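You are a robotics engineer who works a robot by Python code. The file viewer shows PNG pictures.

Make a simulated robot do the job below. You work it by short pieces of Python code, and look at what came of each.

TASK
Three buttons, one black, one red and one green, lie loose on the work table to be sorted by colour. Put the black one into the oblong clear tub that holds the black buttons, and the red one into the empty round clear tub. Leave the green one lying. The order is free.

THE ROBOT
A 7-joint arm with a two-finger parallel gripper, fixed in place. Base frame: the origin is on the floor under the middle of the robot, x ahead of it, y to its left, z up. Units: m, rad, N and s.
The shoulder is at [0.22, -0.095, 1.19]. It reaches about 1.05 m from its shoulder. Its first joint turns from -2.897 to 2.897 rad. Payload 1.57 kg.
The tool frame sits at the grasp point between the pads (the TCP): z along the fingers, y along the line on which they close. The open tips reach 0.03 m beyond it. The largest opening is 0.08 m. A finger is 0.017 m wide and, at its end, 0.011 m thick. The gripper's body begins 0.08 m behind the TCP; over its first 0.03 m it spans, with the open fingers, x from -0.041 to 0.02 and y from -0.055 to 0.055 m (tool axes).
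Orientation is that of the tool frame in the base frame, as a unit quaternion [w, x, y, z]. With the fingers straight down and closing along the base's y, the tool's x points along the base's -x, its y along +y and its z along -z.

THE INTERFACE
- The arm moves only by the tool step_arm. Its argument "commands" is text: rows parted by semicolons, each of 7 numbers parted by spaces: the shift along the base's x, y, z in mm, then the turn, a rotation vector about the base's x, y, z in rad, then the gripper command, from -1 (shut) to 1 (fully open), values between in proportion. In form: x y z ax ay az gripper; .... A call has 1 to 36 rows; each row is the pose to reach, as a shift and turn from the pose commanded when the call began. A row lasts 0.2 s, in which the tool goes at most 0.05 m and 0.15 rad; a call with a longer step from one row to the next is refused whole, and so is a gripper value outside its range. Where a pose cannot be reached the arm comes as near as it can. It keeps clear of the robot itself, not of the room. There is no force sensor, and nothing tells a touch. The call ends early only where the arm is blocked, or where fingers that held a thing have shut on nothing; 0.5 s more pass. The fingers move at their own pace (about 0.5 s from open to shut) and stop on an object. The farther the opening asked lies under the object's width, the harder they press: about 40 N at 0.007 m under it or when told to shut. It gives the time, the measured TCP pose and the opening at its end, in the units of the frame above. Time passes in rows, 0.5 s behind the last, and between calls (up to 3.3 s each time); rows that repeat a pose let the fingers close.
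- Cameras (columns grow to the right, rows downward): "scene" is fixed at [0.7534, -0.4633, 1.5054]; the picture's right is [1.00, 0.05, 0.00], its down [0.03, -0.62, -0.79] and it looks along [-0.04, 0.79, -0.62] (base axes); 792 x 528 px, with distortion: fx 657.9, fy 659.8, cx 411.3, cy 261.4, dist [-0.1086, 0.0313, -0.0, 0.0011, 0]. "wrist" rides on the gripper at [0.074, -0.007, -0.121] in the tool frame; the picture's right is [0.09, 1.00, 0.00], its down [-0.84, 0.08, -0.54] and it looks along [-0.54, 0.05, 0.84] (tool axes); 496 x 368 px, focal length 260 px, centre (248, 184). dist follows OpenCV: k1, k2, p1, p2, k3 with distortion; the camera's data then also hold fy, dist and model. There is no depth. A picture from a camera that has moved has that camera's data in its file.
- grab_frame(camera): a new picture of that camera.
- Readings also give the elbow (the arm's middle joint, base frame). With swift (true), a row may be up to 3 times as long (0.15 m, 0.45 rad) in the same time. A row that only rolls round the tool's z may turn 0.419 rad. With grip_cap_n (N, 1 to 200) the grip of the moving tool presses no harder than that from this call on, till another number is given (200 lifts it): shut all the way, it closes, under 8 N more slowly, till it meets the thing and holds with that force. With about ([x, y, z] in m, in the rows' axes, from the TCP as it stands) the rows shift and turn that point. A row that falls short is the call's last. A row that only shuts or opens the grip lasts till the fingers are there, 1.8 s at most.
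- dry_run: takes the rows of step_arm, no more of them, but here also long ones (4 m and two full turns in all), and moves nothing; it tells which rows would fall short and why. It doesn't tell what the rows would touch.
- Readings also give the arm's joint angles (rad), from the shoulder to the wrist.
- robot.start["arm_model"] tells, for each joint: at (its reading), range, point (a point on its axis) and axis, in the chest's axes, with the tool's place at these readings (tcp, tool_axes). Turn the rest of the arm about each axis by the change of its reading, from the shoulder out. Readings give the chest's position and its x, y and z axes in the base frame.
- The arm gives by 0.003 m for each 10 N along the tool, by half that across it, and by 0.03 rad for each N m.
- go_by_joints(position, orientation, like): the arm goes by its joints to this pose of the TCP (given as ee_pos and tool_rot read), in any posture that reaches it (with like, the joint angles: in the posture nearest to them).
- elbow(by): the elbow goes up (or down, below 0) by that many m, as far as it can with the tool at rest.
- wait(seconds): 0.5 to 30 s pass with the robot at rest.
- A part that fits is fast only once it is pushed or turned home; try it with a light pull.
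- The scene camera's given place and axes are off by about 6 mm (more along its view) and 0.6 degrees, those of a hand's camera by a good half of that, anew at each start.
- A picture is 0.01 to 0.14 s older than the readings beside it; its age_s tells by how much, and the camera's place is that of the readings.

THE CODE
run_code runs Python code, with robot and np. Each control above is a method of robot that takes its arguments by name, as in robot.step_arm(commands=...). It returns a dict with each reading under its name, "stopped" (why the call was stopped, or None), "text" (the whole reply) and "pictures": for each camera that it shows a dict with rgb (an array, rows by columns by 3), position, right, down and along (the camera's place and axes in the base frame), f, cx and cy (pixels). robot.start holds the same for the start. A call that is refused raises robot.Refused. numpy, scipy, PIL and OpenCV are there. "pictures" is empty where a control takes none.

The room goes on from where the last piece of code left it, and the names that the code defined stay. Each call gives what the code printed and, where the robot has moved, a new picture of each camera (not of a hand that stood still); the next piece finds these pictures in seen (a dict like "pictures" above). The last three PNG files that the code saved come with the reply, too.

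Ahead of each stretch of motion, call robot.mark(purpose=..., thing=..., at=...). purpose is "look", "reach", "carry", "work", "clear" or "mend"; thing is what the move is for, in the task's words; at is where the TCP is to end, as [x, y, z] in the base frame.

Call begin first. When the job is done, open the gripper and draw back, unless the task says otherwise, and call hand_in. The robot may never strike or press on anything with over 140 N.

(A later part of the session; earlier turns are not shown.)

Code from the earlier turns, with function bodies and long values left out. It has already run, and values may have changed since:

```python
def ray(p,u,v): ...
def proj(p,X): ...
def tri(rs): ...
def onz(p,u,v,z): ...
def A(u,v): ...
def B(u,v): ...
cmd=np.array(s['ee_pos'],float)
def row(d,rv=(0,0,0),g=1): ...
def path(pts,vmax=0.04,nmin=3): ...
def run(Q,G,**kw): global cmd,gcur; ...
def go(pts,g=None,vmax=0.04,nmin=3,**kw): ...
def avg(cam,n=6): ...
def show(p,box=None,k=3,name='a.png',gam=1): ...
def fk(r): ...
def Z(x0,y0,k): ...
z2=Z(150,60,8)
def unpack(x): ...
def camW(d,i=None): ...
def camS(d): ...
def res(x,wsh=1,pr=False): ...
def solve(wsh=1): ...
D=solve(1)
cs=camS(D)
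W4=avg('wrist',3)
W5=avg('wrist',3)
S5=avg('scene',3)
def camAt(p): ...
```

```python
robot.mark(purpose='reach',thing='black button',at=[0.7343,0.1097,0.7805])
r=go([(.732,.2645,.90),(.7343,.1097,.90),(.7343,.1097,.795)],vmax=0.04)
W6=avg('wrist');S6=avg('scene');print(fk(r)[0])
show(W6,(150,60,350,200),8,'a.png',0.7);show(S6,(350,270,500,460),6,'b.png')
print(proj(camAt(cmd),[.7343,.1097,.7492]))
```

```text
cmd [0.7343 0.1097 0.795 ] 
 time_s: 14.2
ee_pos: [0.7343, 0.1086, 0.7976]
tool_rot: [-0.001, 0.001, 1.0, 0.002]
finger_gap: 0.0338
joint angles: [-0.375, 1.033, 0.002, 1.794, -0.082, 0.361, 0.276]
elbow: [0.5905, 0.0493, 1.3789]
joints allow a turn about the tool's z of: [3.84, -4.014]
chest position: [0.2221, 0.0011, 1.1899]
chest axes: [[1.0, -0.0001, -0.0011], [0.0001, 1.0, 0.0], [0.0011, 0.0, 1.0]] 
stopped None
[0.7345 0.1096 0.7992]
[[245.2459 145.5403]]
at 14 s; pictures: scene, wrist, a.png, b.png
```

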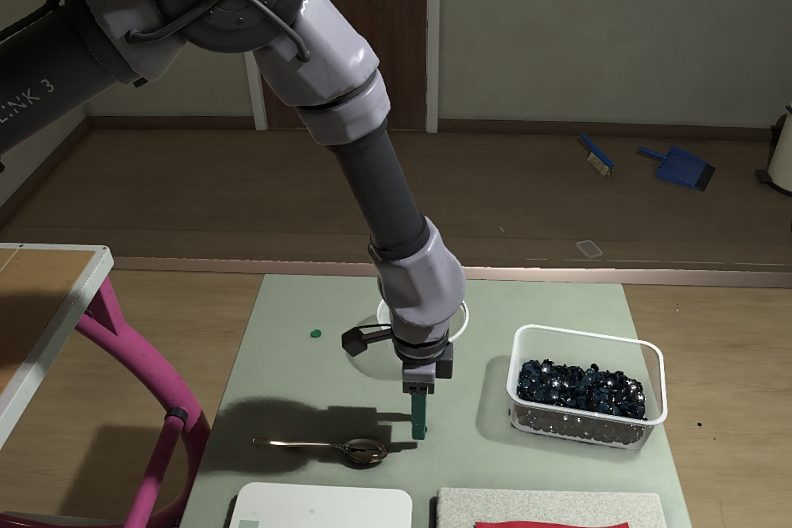

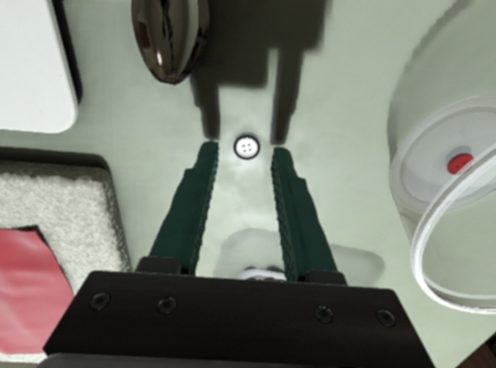

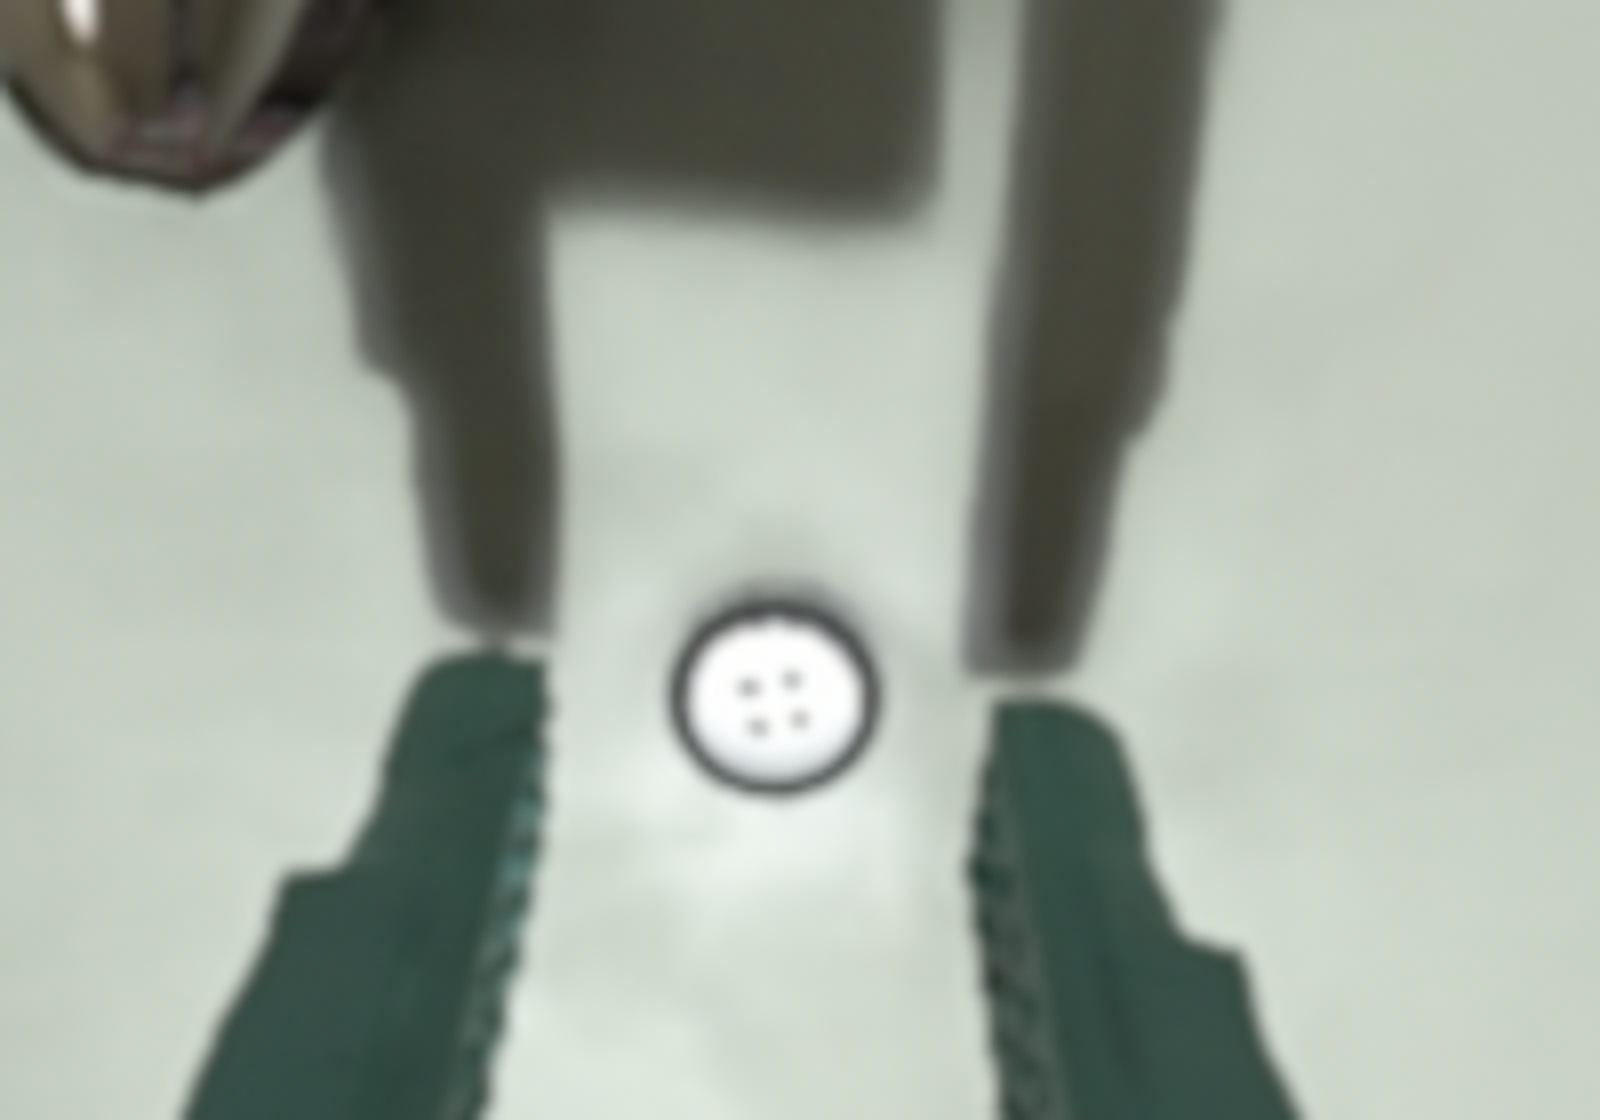

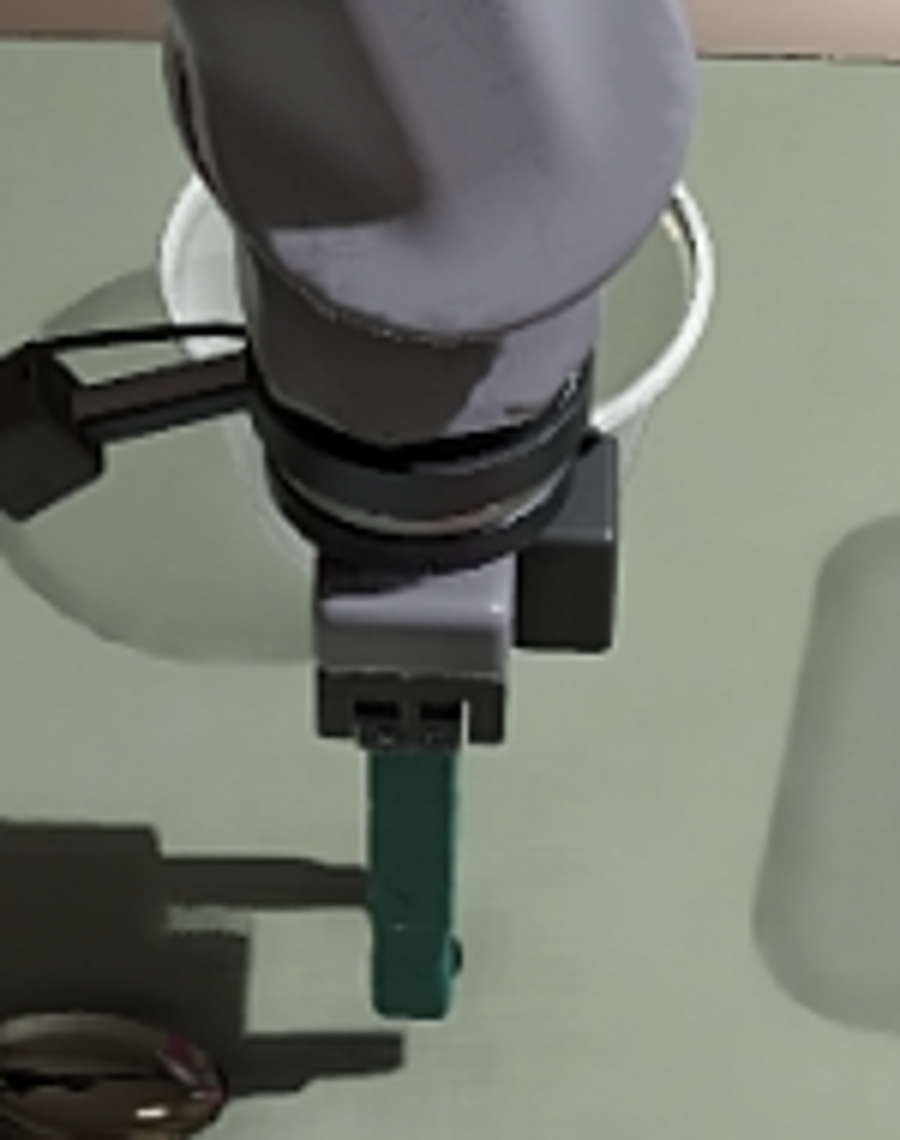

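```python
b=onz(camAt(cmd),*z2(775,698),.7492);print(b)
r=go([(b[0],b[1],.786),(b[0],b[1],.7773)],nmin=3,grip_cap_n=12);print(fk(r)[0])
r=run([cmd],[-1.0])
W7=avg('wrist',3);S7=avg('scene')
show(W7,(150,100,350,200),8,'a.png',0.7);show(S7,(490,310,680,460),8,'b.png')
```

```text
[0.7352 0.1106 0.7492]
cmd [0.7352 0.1106 0.7773] 
 time_s: 15.0
ee_pos: [0.7336, 0.1095, 0.7804]
tool_rot: [-0.001, 0.001, 1.0, 0.002]
finger_gap: 0.0338
joint angles: [-0.375, 1.07, 0.002, 1.773, -0.077, 0.342, 0.281]
elbow: [0.5937, 0.0533, 1.3646]
joints allow a turn about the tool's z of: [3.84, -4.014]
chest position: [0.2221, 0.0012, 1.1899]
chest axes: [[1.0, 0.0, -0.0011], [0.0, 1.0, 0.0], [0.0011, 0.0, 1.0]] 
stopped None
[0.7355 0.1101 0.782 ]
cmd [0.7352 0.1106 0.7773] 
 time_s: 16.6
ee_pos: [0.7339, 0.1098, 0.7803]
tool_rot: [-0.002, 0.0, 1.0, 0.001]
finger_gap: 0.0187
joint angles: [-0.377, 1.072, 0.0, 1.77, -0.079, 0.351, 0.279]
elbow: [0.5917, 0.0522, 1.3658]
joints allow a turn about the tool's z of: [3.84, -4.014]
chest position: [0.2221, 0.0012, 1.1899]
chest axes: [[1.0, 0.0, -0.0011], [0.0, 1.0, 0.0], [0.0011, 0.0, 1.0]] 
stopped None
at 17 s; pictures: scene, wrist, a.png, b.png
```

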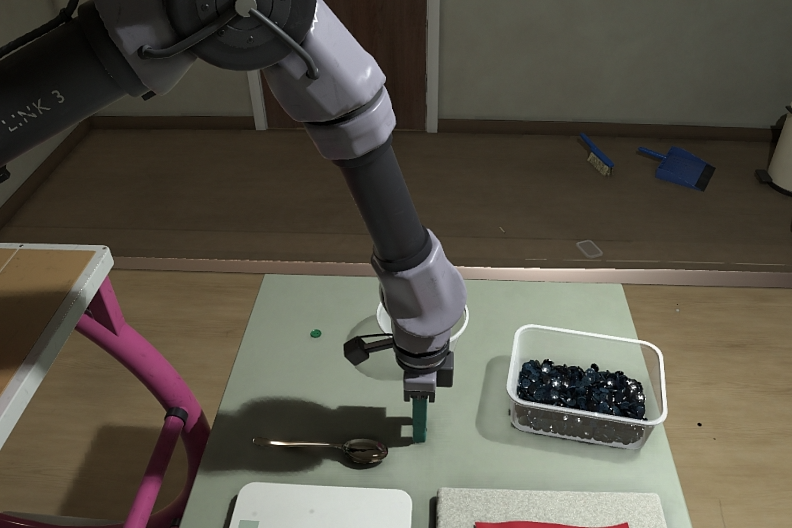

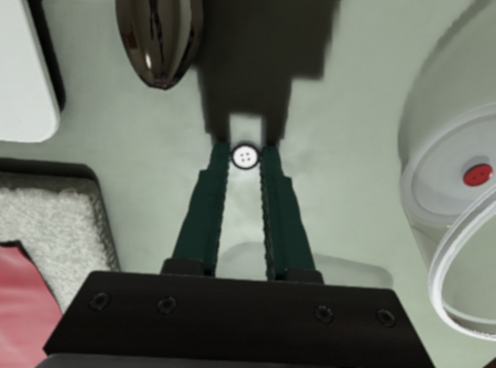

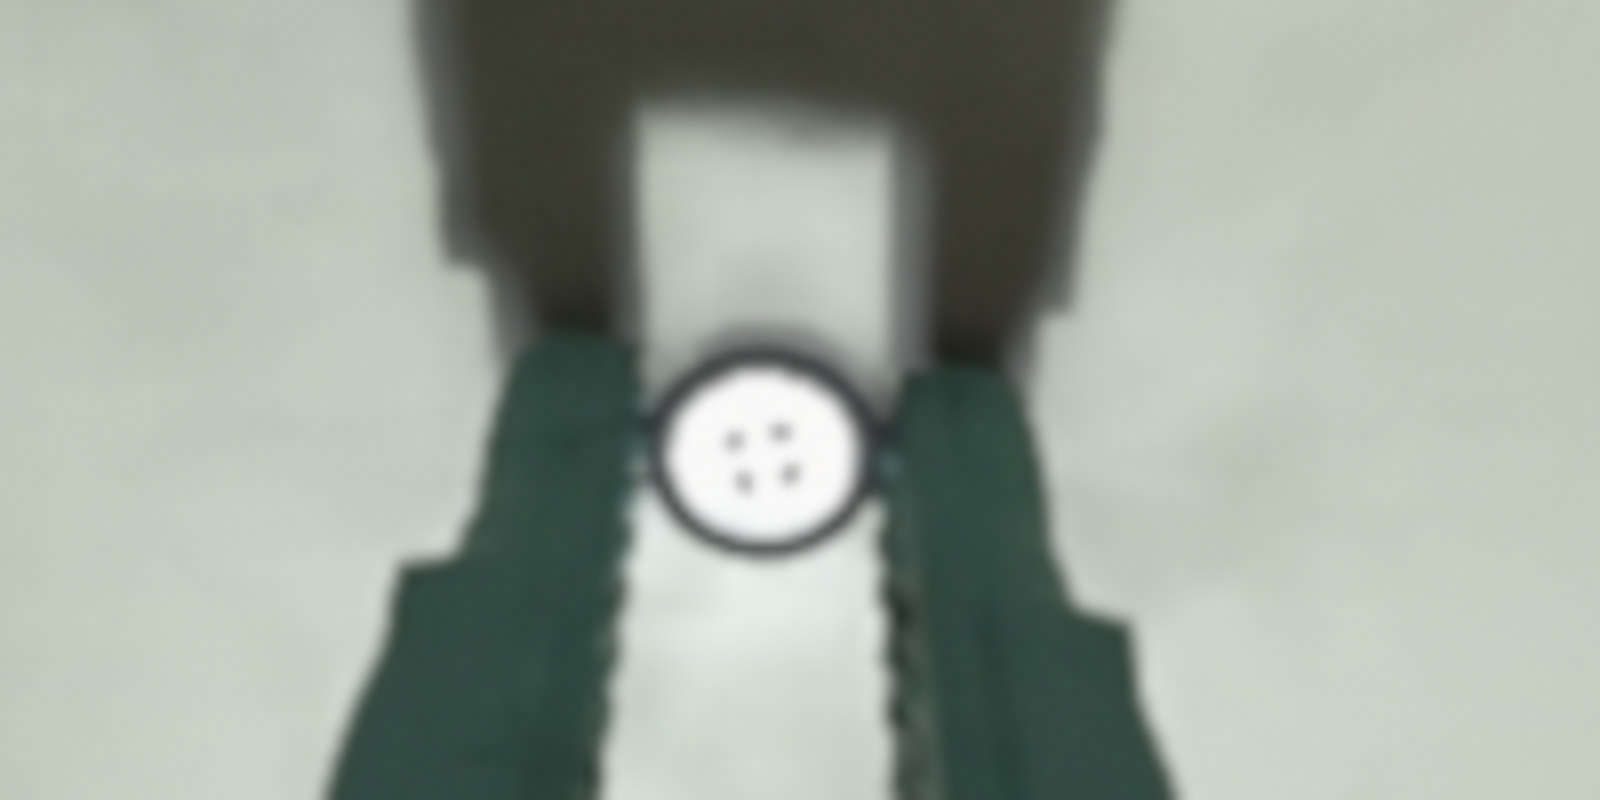

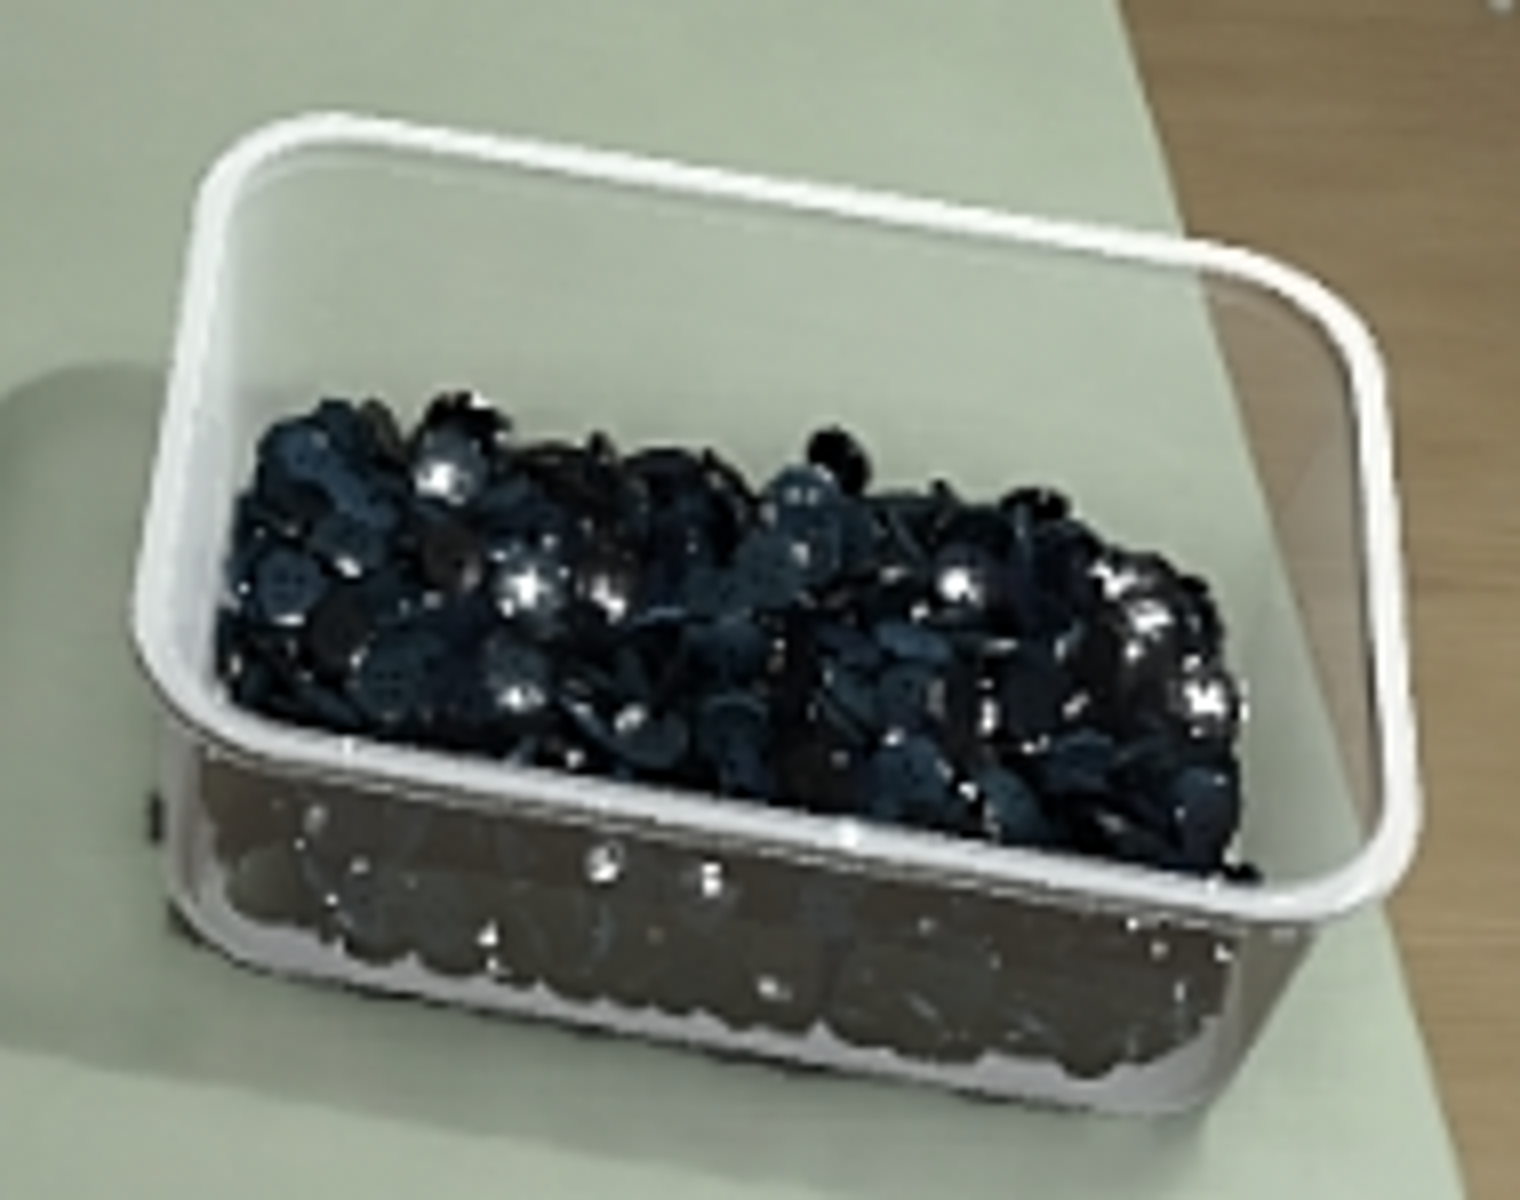

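```python
s7=Z(490,310,8)
for z in (.765,.775,.785):print(z,[onz(cs,*s7(*a),z)[:2] for a in [(660,450),(900,495),(830,430),(700,640)]])
print('rim corner',tri([ray(cs,*s7(175,715)),ray(camAt(np.array([.732,.2645,.789])),*B(25,1015))]))
Q=path([(cmd[0],cmd[1],.89),(.945,.163,.90),(.945,.163,.822)],0.036)
print(Q)
print(robot.dry_run(commands=';'.join(row(q-cmd,g=-1) for q in Q))['text'])
```

```text
0.765 [array([0.9598, 0.2227]), array([1.0035, 0.2128]), array([0.993 , 0.2289]), array([0.9606, 0.1762])]
0.775 [array([0.957 , 0.2133]), array([1.    , 0.2035]), array([0.9897, 0.2194]), array([0.9577, 0.1675])]
0.785 [array([0.9541, 0.204 ]), array([0.9965, 0.1943]), array([0.9863, 0.21  ]), array([0.9548, 0.1587])]
rim corner (array([0.8562, 0.1104, 0.8198]), [np.float64(0.0012110643651024931), np.float64(0.0012110643651026215)])
[[0.7353 0.1106 0.7821]
 [0.736  0.1108 0.7956]
 [0.739  0.1116 0.8162]
 [0.7472 0.1136 0.8413]
 [0.7646 0.118  0.8664]
 [0.7919 0.1248 0.8848]
 [0.8249 0.133  0.8936]
 [0.8591 0.1416 0.8952]
 [0.8916 0.1497 0.891 ]
 [0.9191 0.1565 0.879 ]
 [0.9365 0.1609 0.8597]
 [0.9433 0.1626 0.8403]
 [0.9449 0.163  0.8268]
 [0.945  0.163  0.822 ]]
every row is in reach
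at 17 s; pictures: scene, wrist
```

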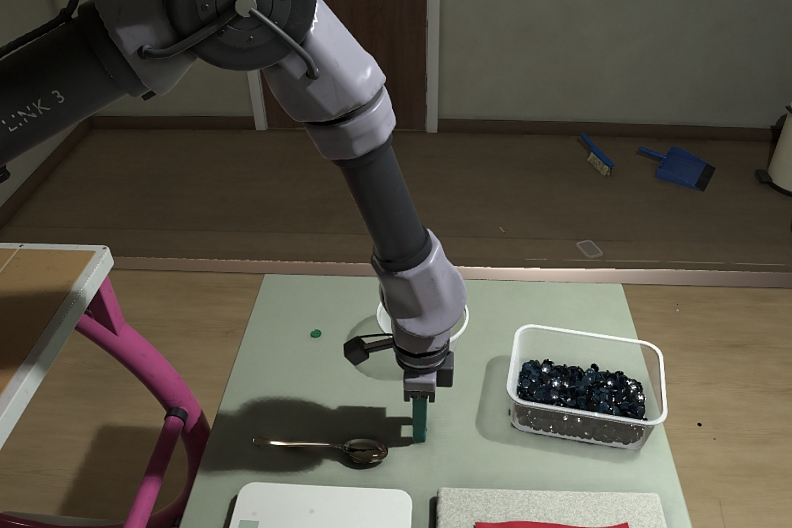

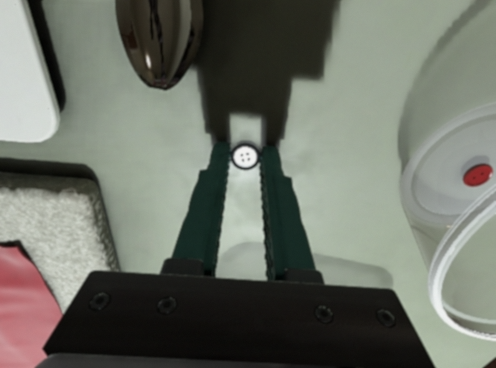

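```python
robot.mark(purpose='carry',thing='black button into the oblong clear tub',at=[0.94,0.165,0.817])
r=go([(cmd[0],cmd[1],.89),(.94,.165,.90),(.94,.165,.814)],vmax=0.036)
W8=avg('wrist',3);S8=avg('scene',3)
show(W8,gam=0.7);show(S8,(490,290,680,460),7,'b.png')
```

```text
cmd [0.94  0.165 0.814] 
 time_s: 19.9
ee_pos: [0.9403, 0.1643, 0.8149]
tool_rot: [-0.001, 0.0, 1.0, 0.001]
finger_gap: 0.0189
joint angles: [-0.356, 1.358, -0.024, 0.862, -0.26, 1.082, 0.04]
elbow: [0.6286, 0.0545, 1.2426]
joints allow a turn about the tool's z of: [3.491, -3.316]
chest position: [0.2222, 0.0013, 1.1899]
chest axes: [[1.0, 0.0, -0.0012], [0.0, 1.0, -0.0001], [0.0012, 0.0001, 1.0]] 
stopped None
at 20 s; pictures: scene, wrist, a.png, b.png
```

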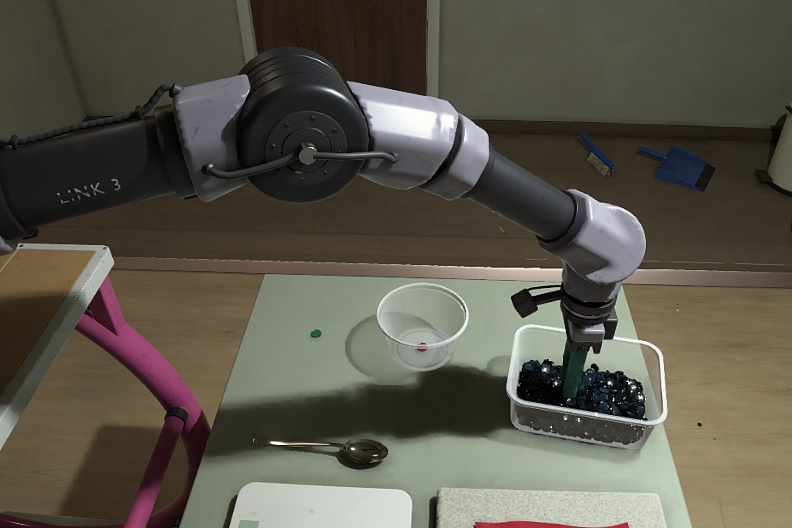

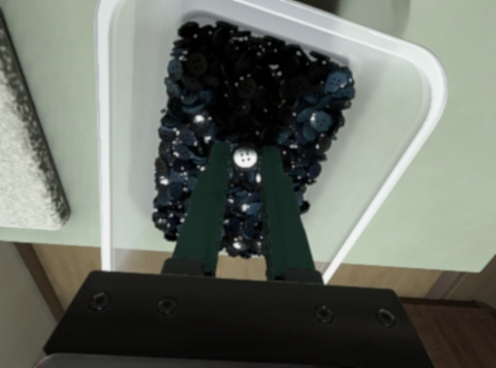

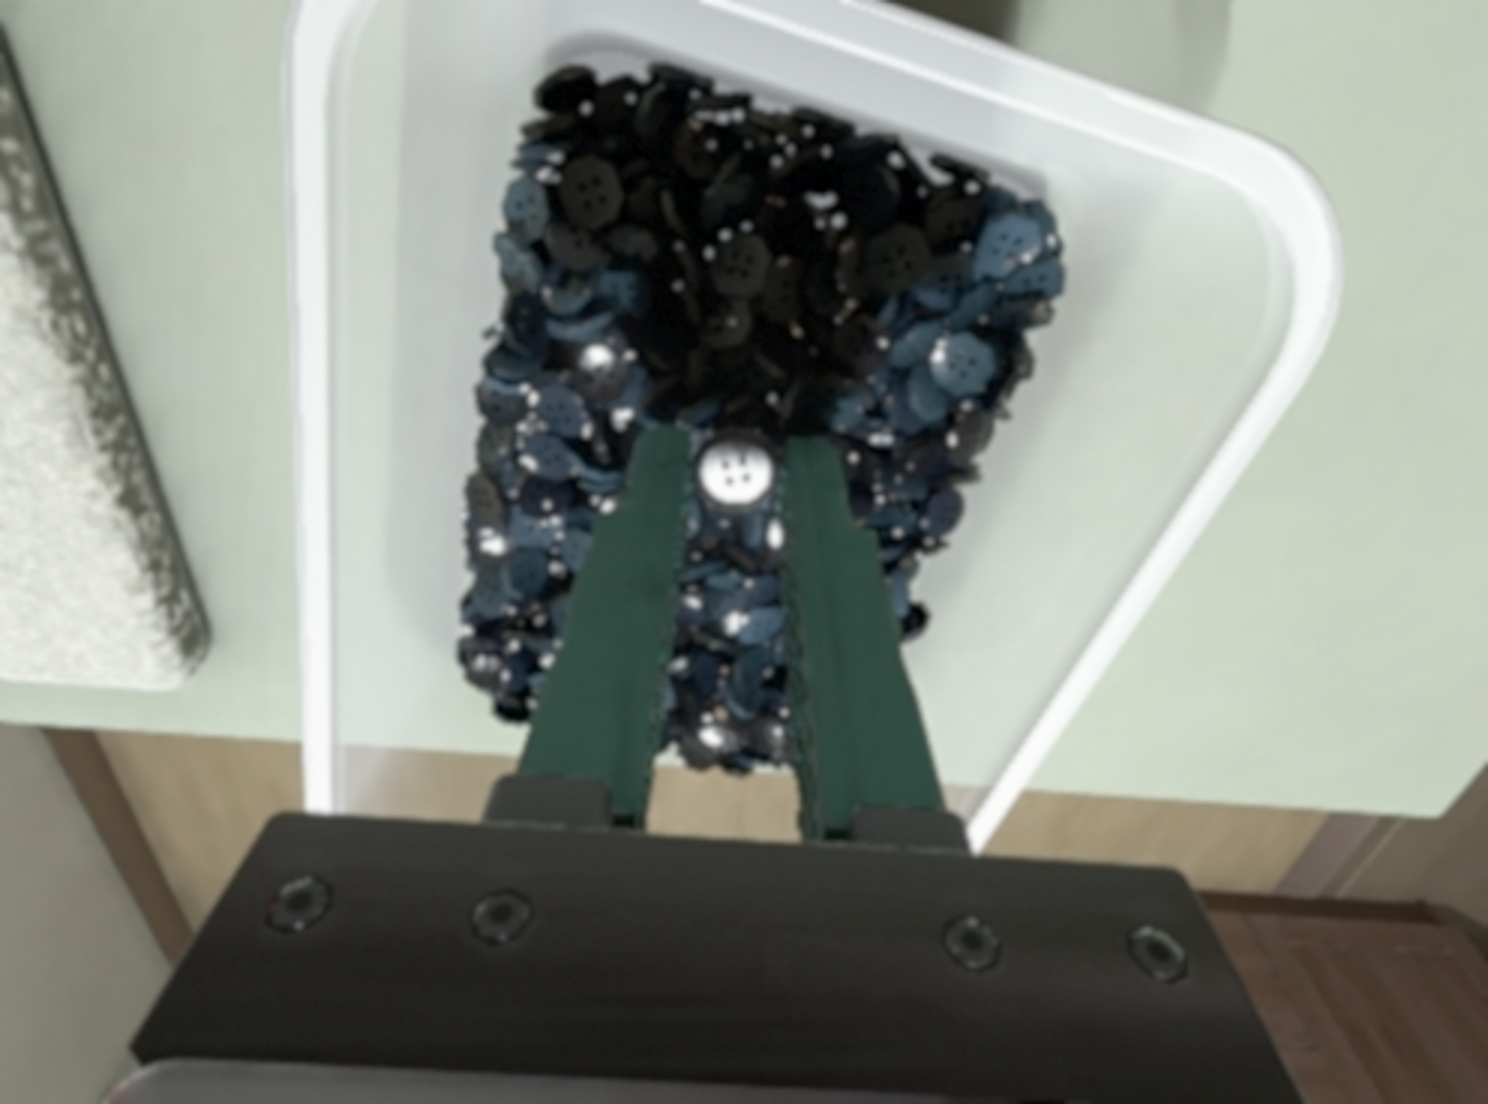

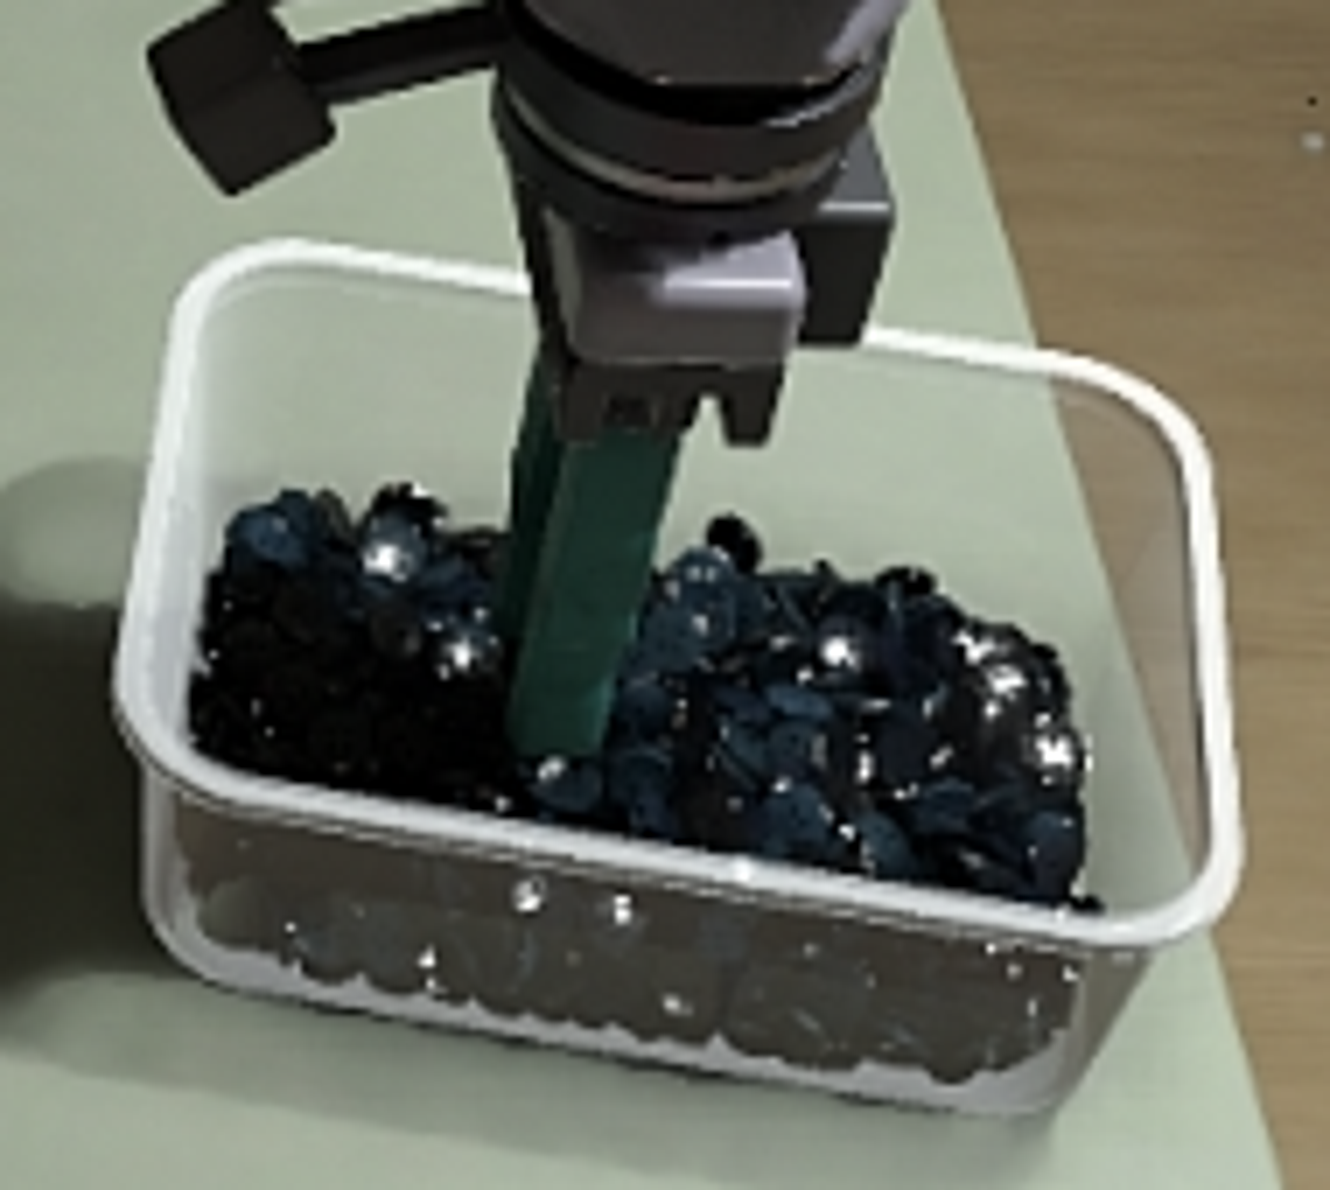

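```python
robot.mark(purpose='clear',thing='black button',at=[0.88,0.16,0.983])
r=run([cmd],[-0.1])
Q=path([(.94,.165,.93),(.88,.16,.98)],0.04)
G=-0.1+1.1*np.clip((Q[:,2]-.85)/.09,0,1)
r=run(Q,G)
W9=avg('wrist');S9=avg('scene')
show(W9,gam=0.7);show(S9,(490,310,680,460),8,'b.png');show(S9,(240,260,700,500),4,'c.png')
```

```text
cmd [0.94  0.165 0.814] 
 time_s: 20.6
ee_pos: [0.9401, 0.1643, 0.8154]
tool_rot: [-0.001, 0.0, 1.0, 0.001]
finger_gap: 0.0356
joint angles: [-0.356, 1.356, -0.024, 0.862, -0.26, 1.082, 0.038]
elbow: [0.6286, 0.0545, 1.2426]
joints allow a turn about the tool's z of: [3.491, -3.316]
chest position: [0.2222, 0.0013, 1.1899]
chest axes: [[1.0, 0.0, -0.0012], [0.0, 1.0, -0.0001], [0.0012, 0.0001, 1.0]] 
stopped None
cmd [0.88 0.16 0.98] 
 time_s: 22.6
ee_pos: [0.8808, 0.1591, 0.9822]
tool_rot: [0.001, 0.001, 1.0, 0.002]
finger_gap: 0.0799
joint angles: [-0.384, 0.944, -0.028, 1.286, -0.253, 1.061, 0.061]
elbow: [0.5686, 0.0448, 1.4134]
joints allow a turn about the tool's z of: [4.363, -3.491]
chest position: [0.2222, 0.0012, 1.1899]
chest axes: [[1.0, 0.0, -0.0011], [0.0, 1.0, 0.0], [0.0011, 0.0, 1.0]] 
stopped None
at 25 s; pictures: scene, wrist, a.png, b.png, c.png
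```

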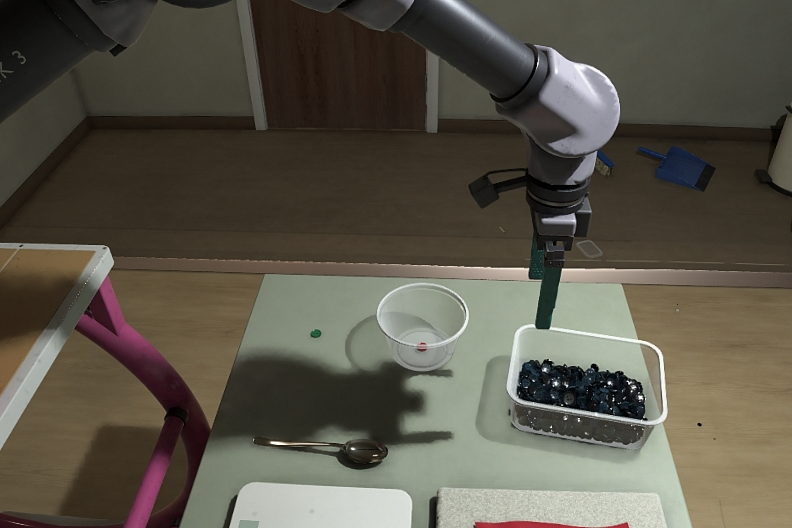

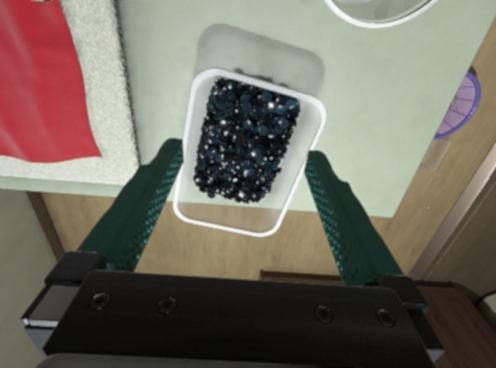

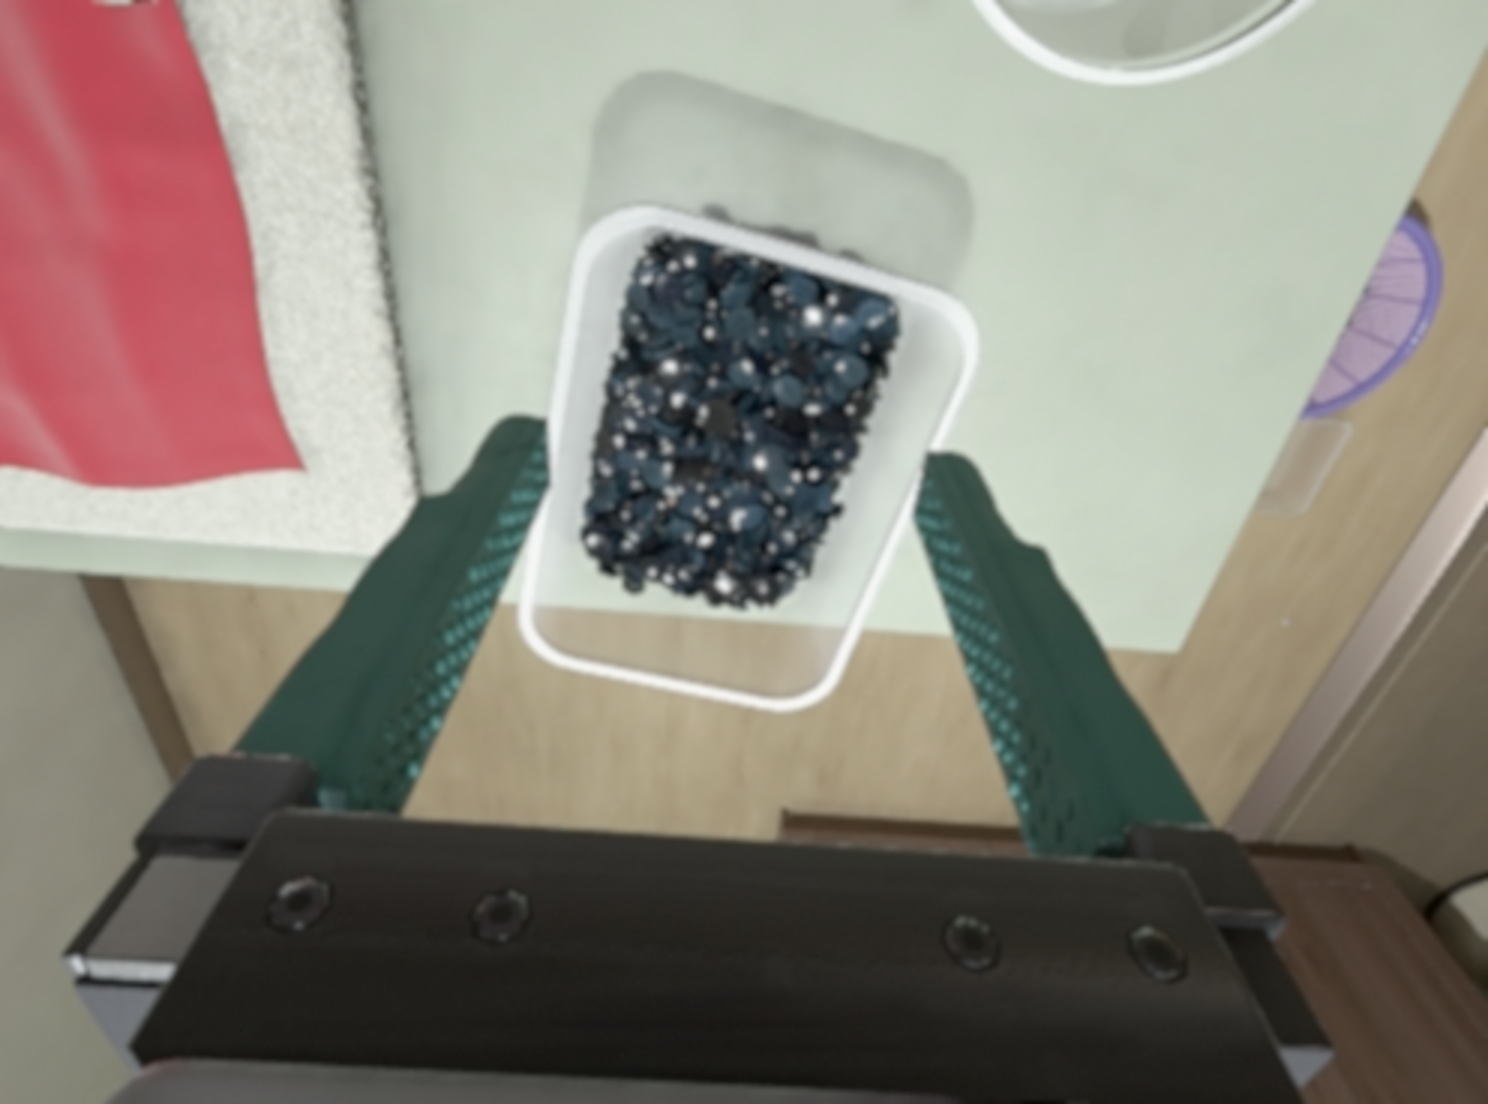

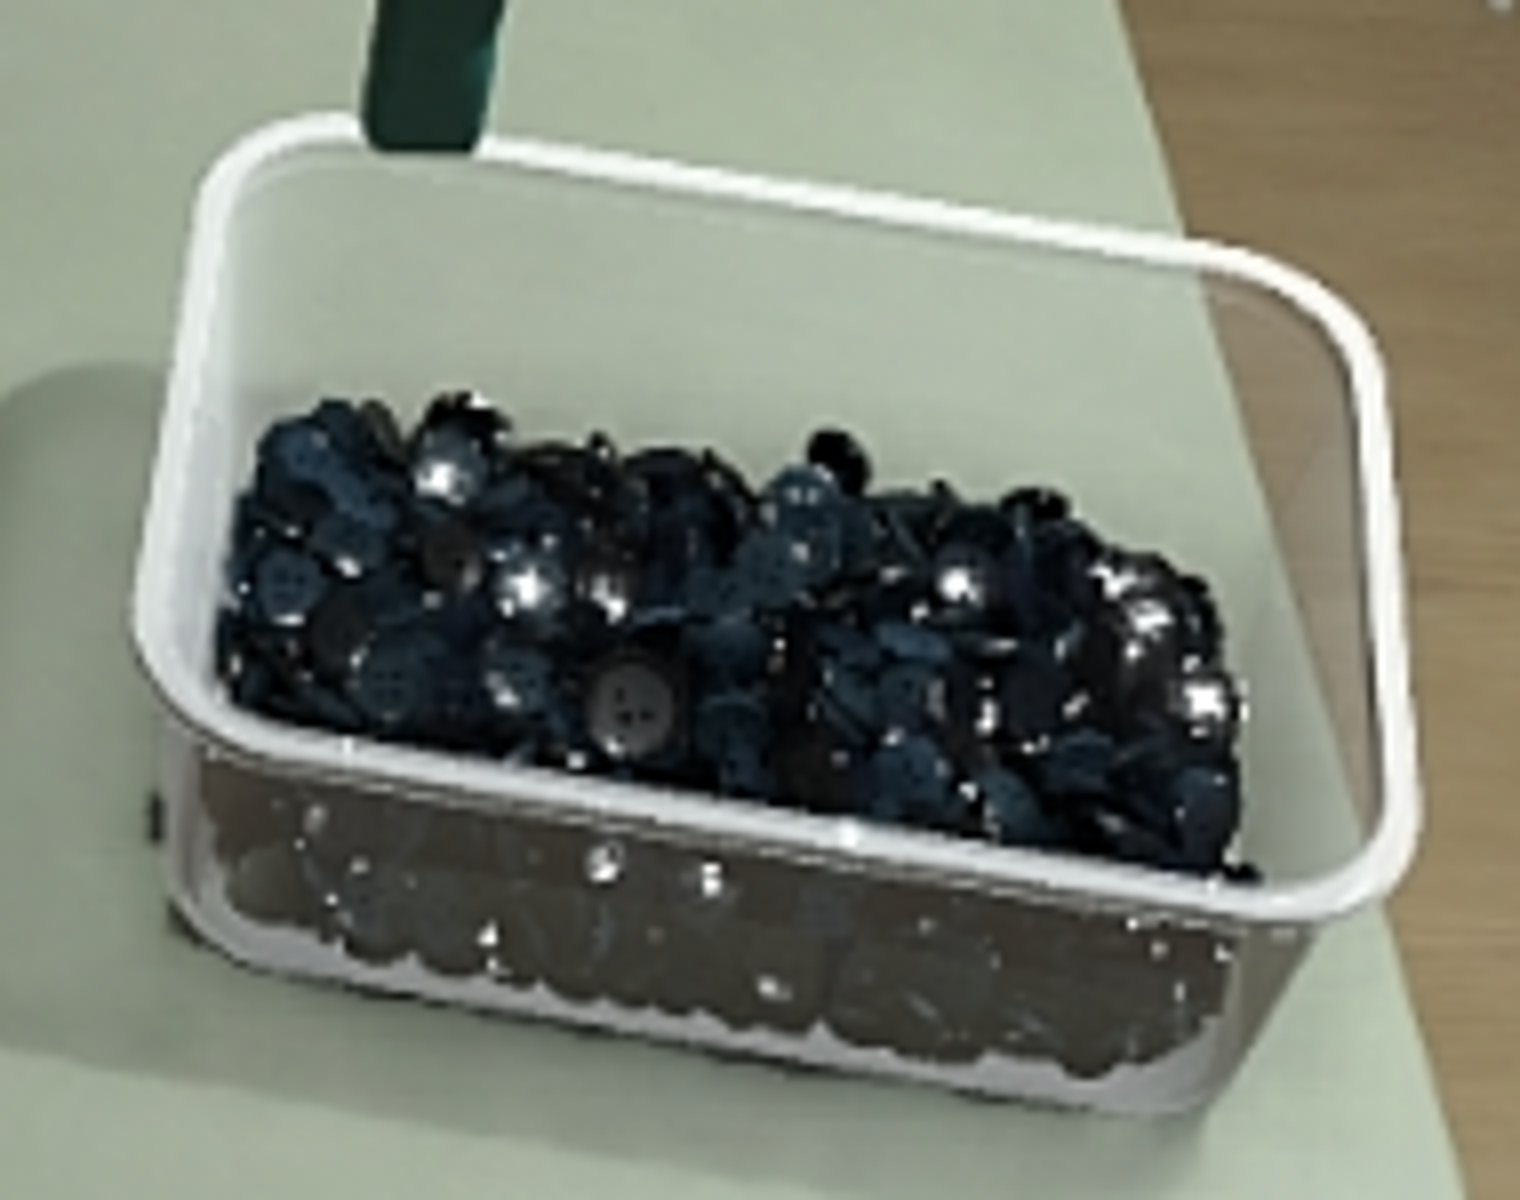

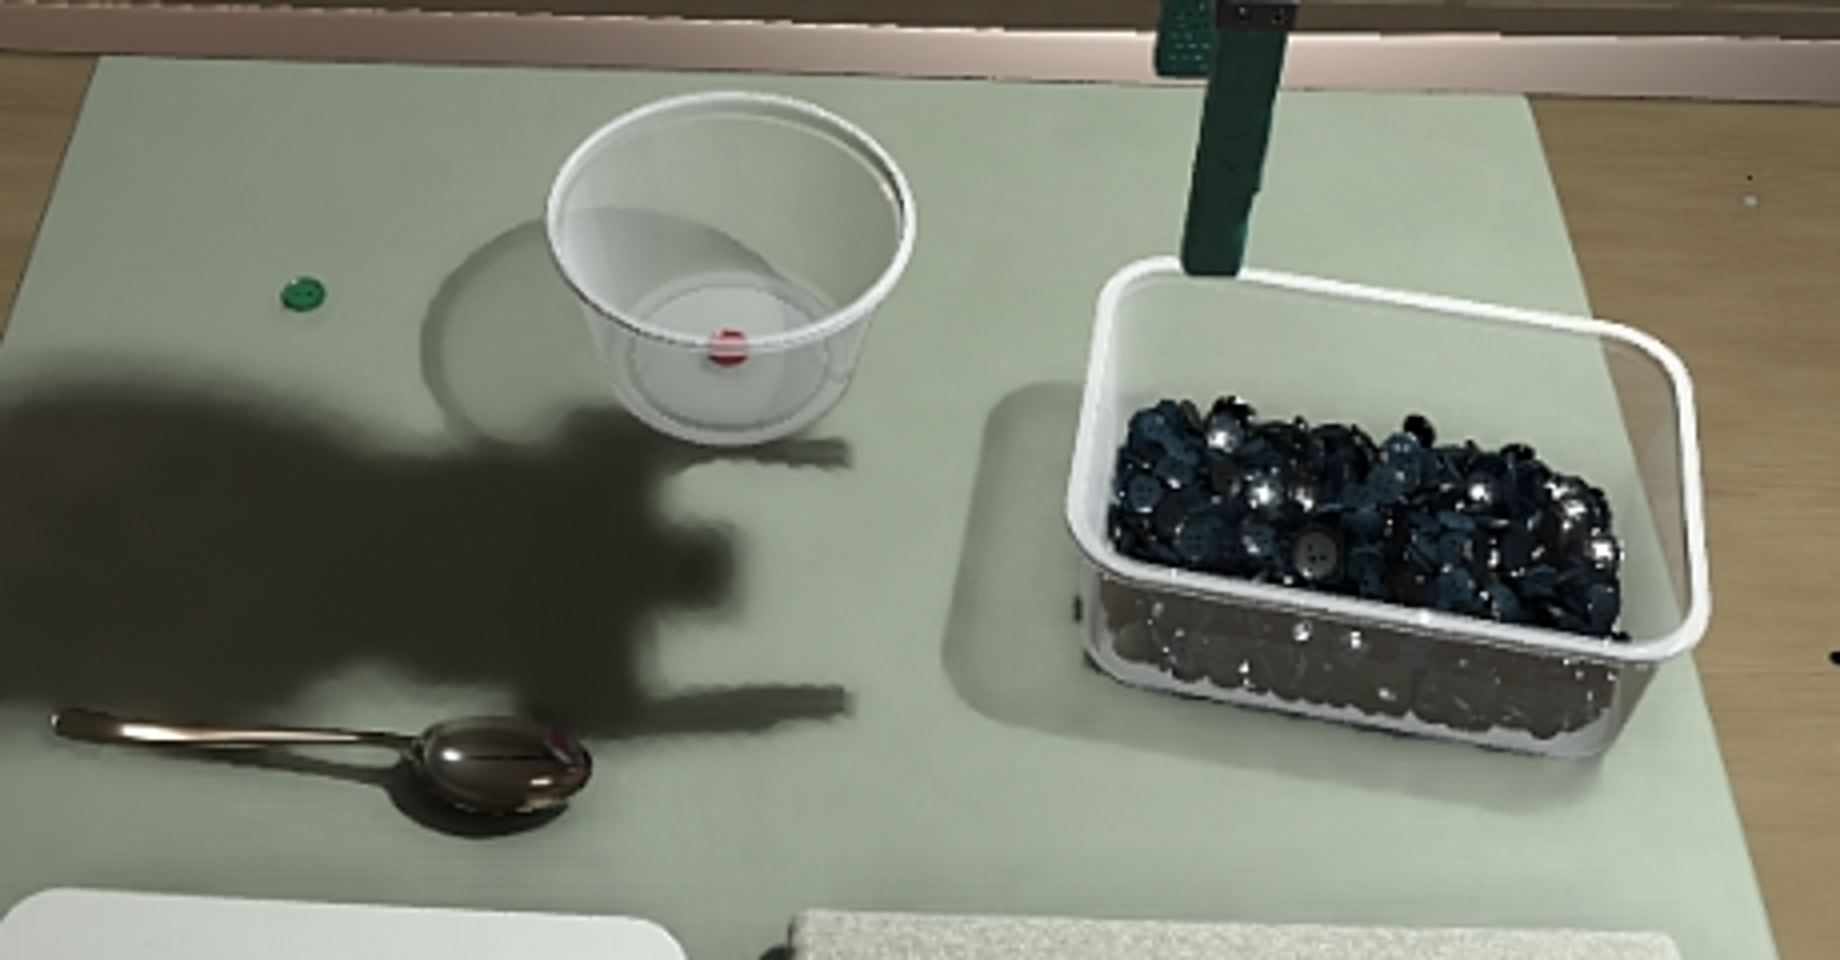

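Request:
hand_in()

```text
Handed in.
```

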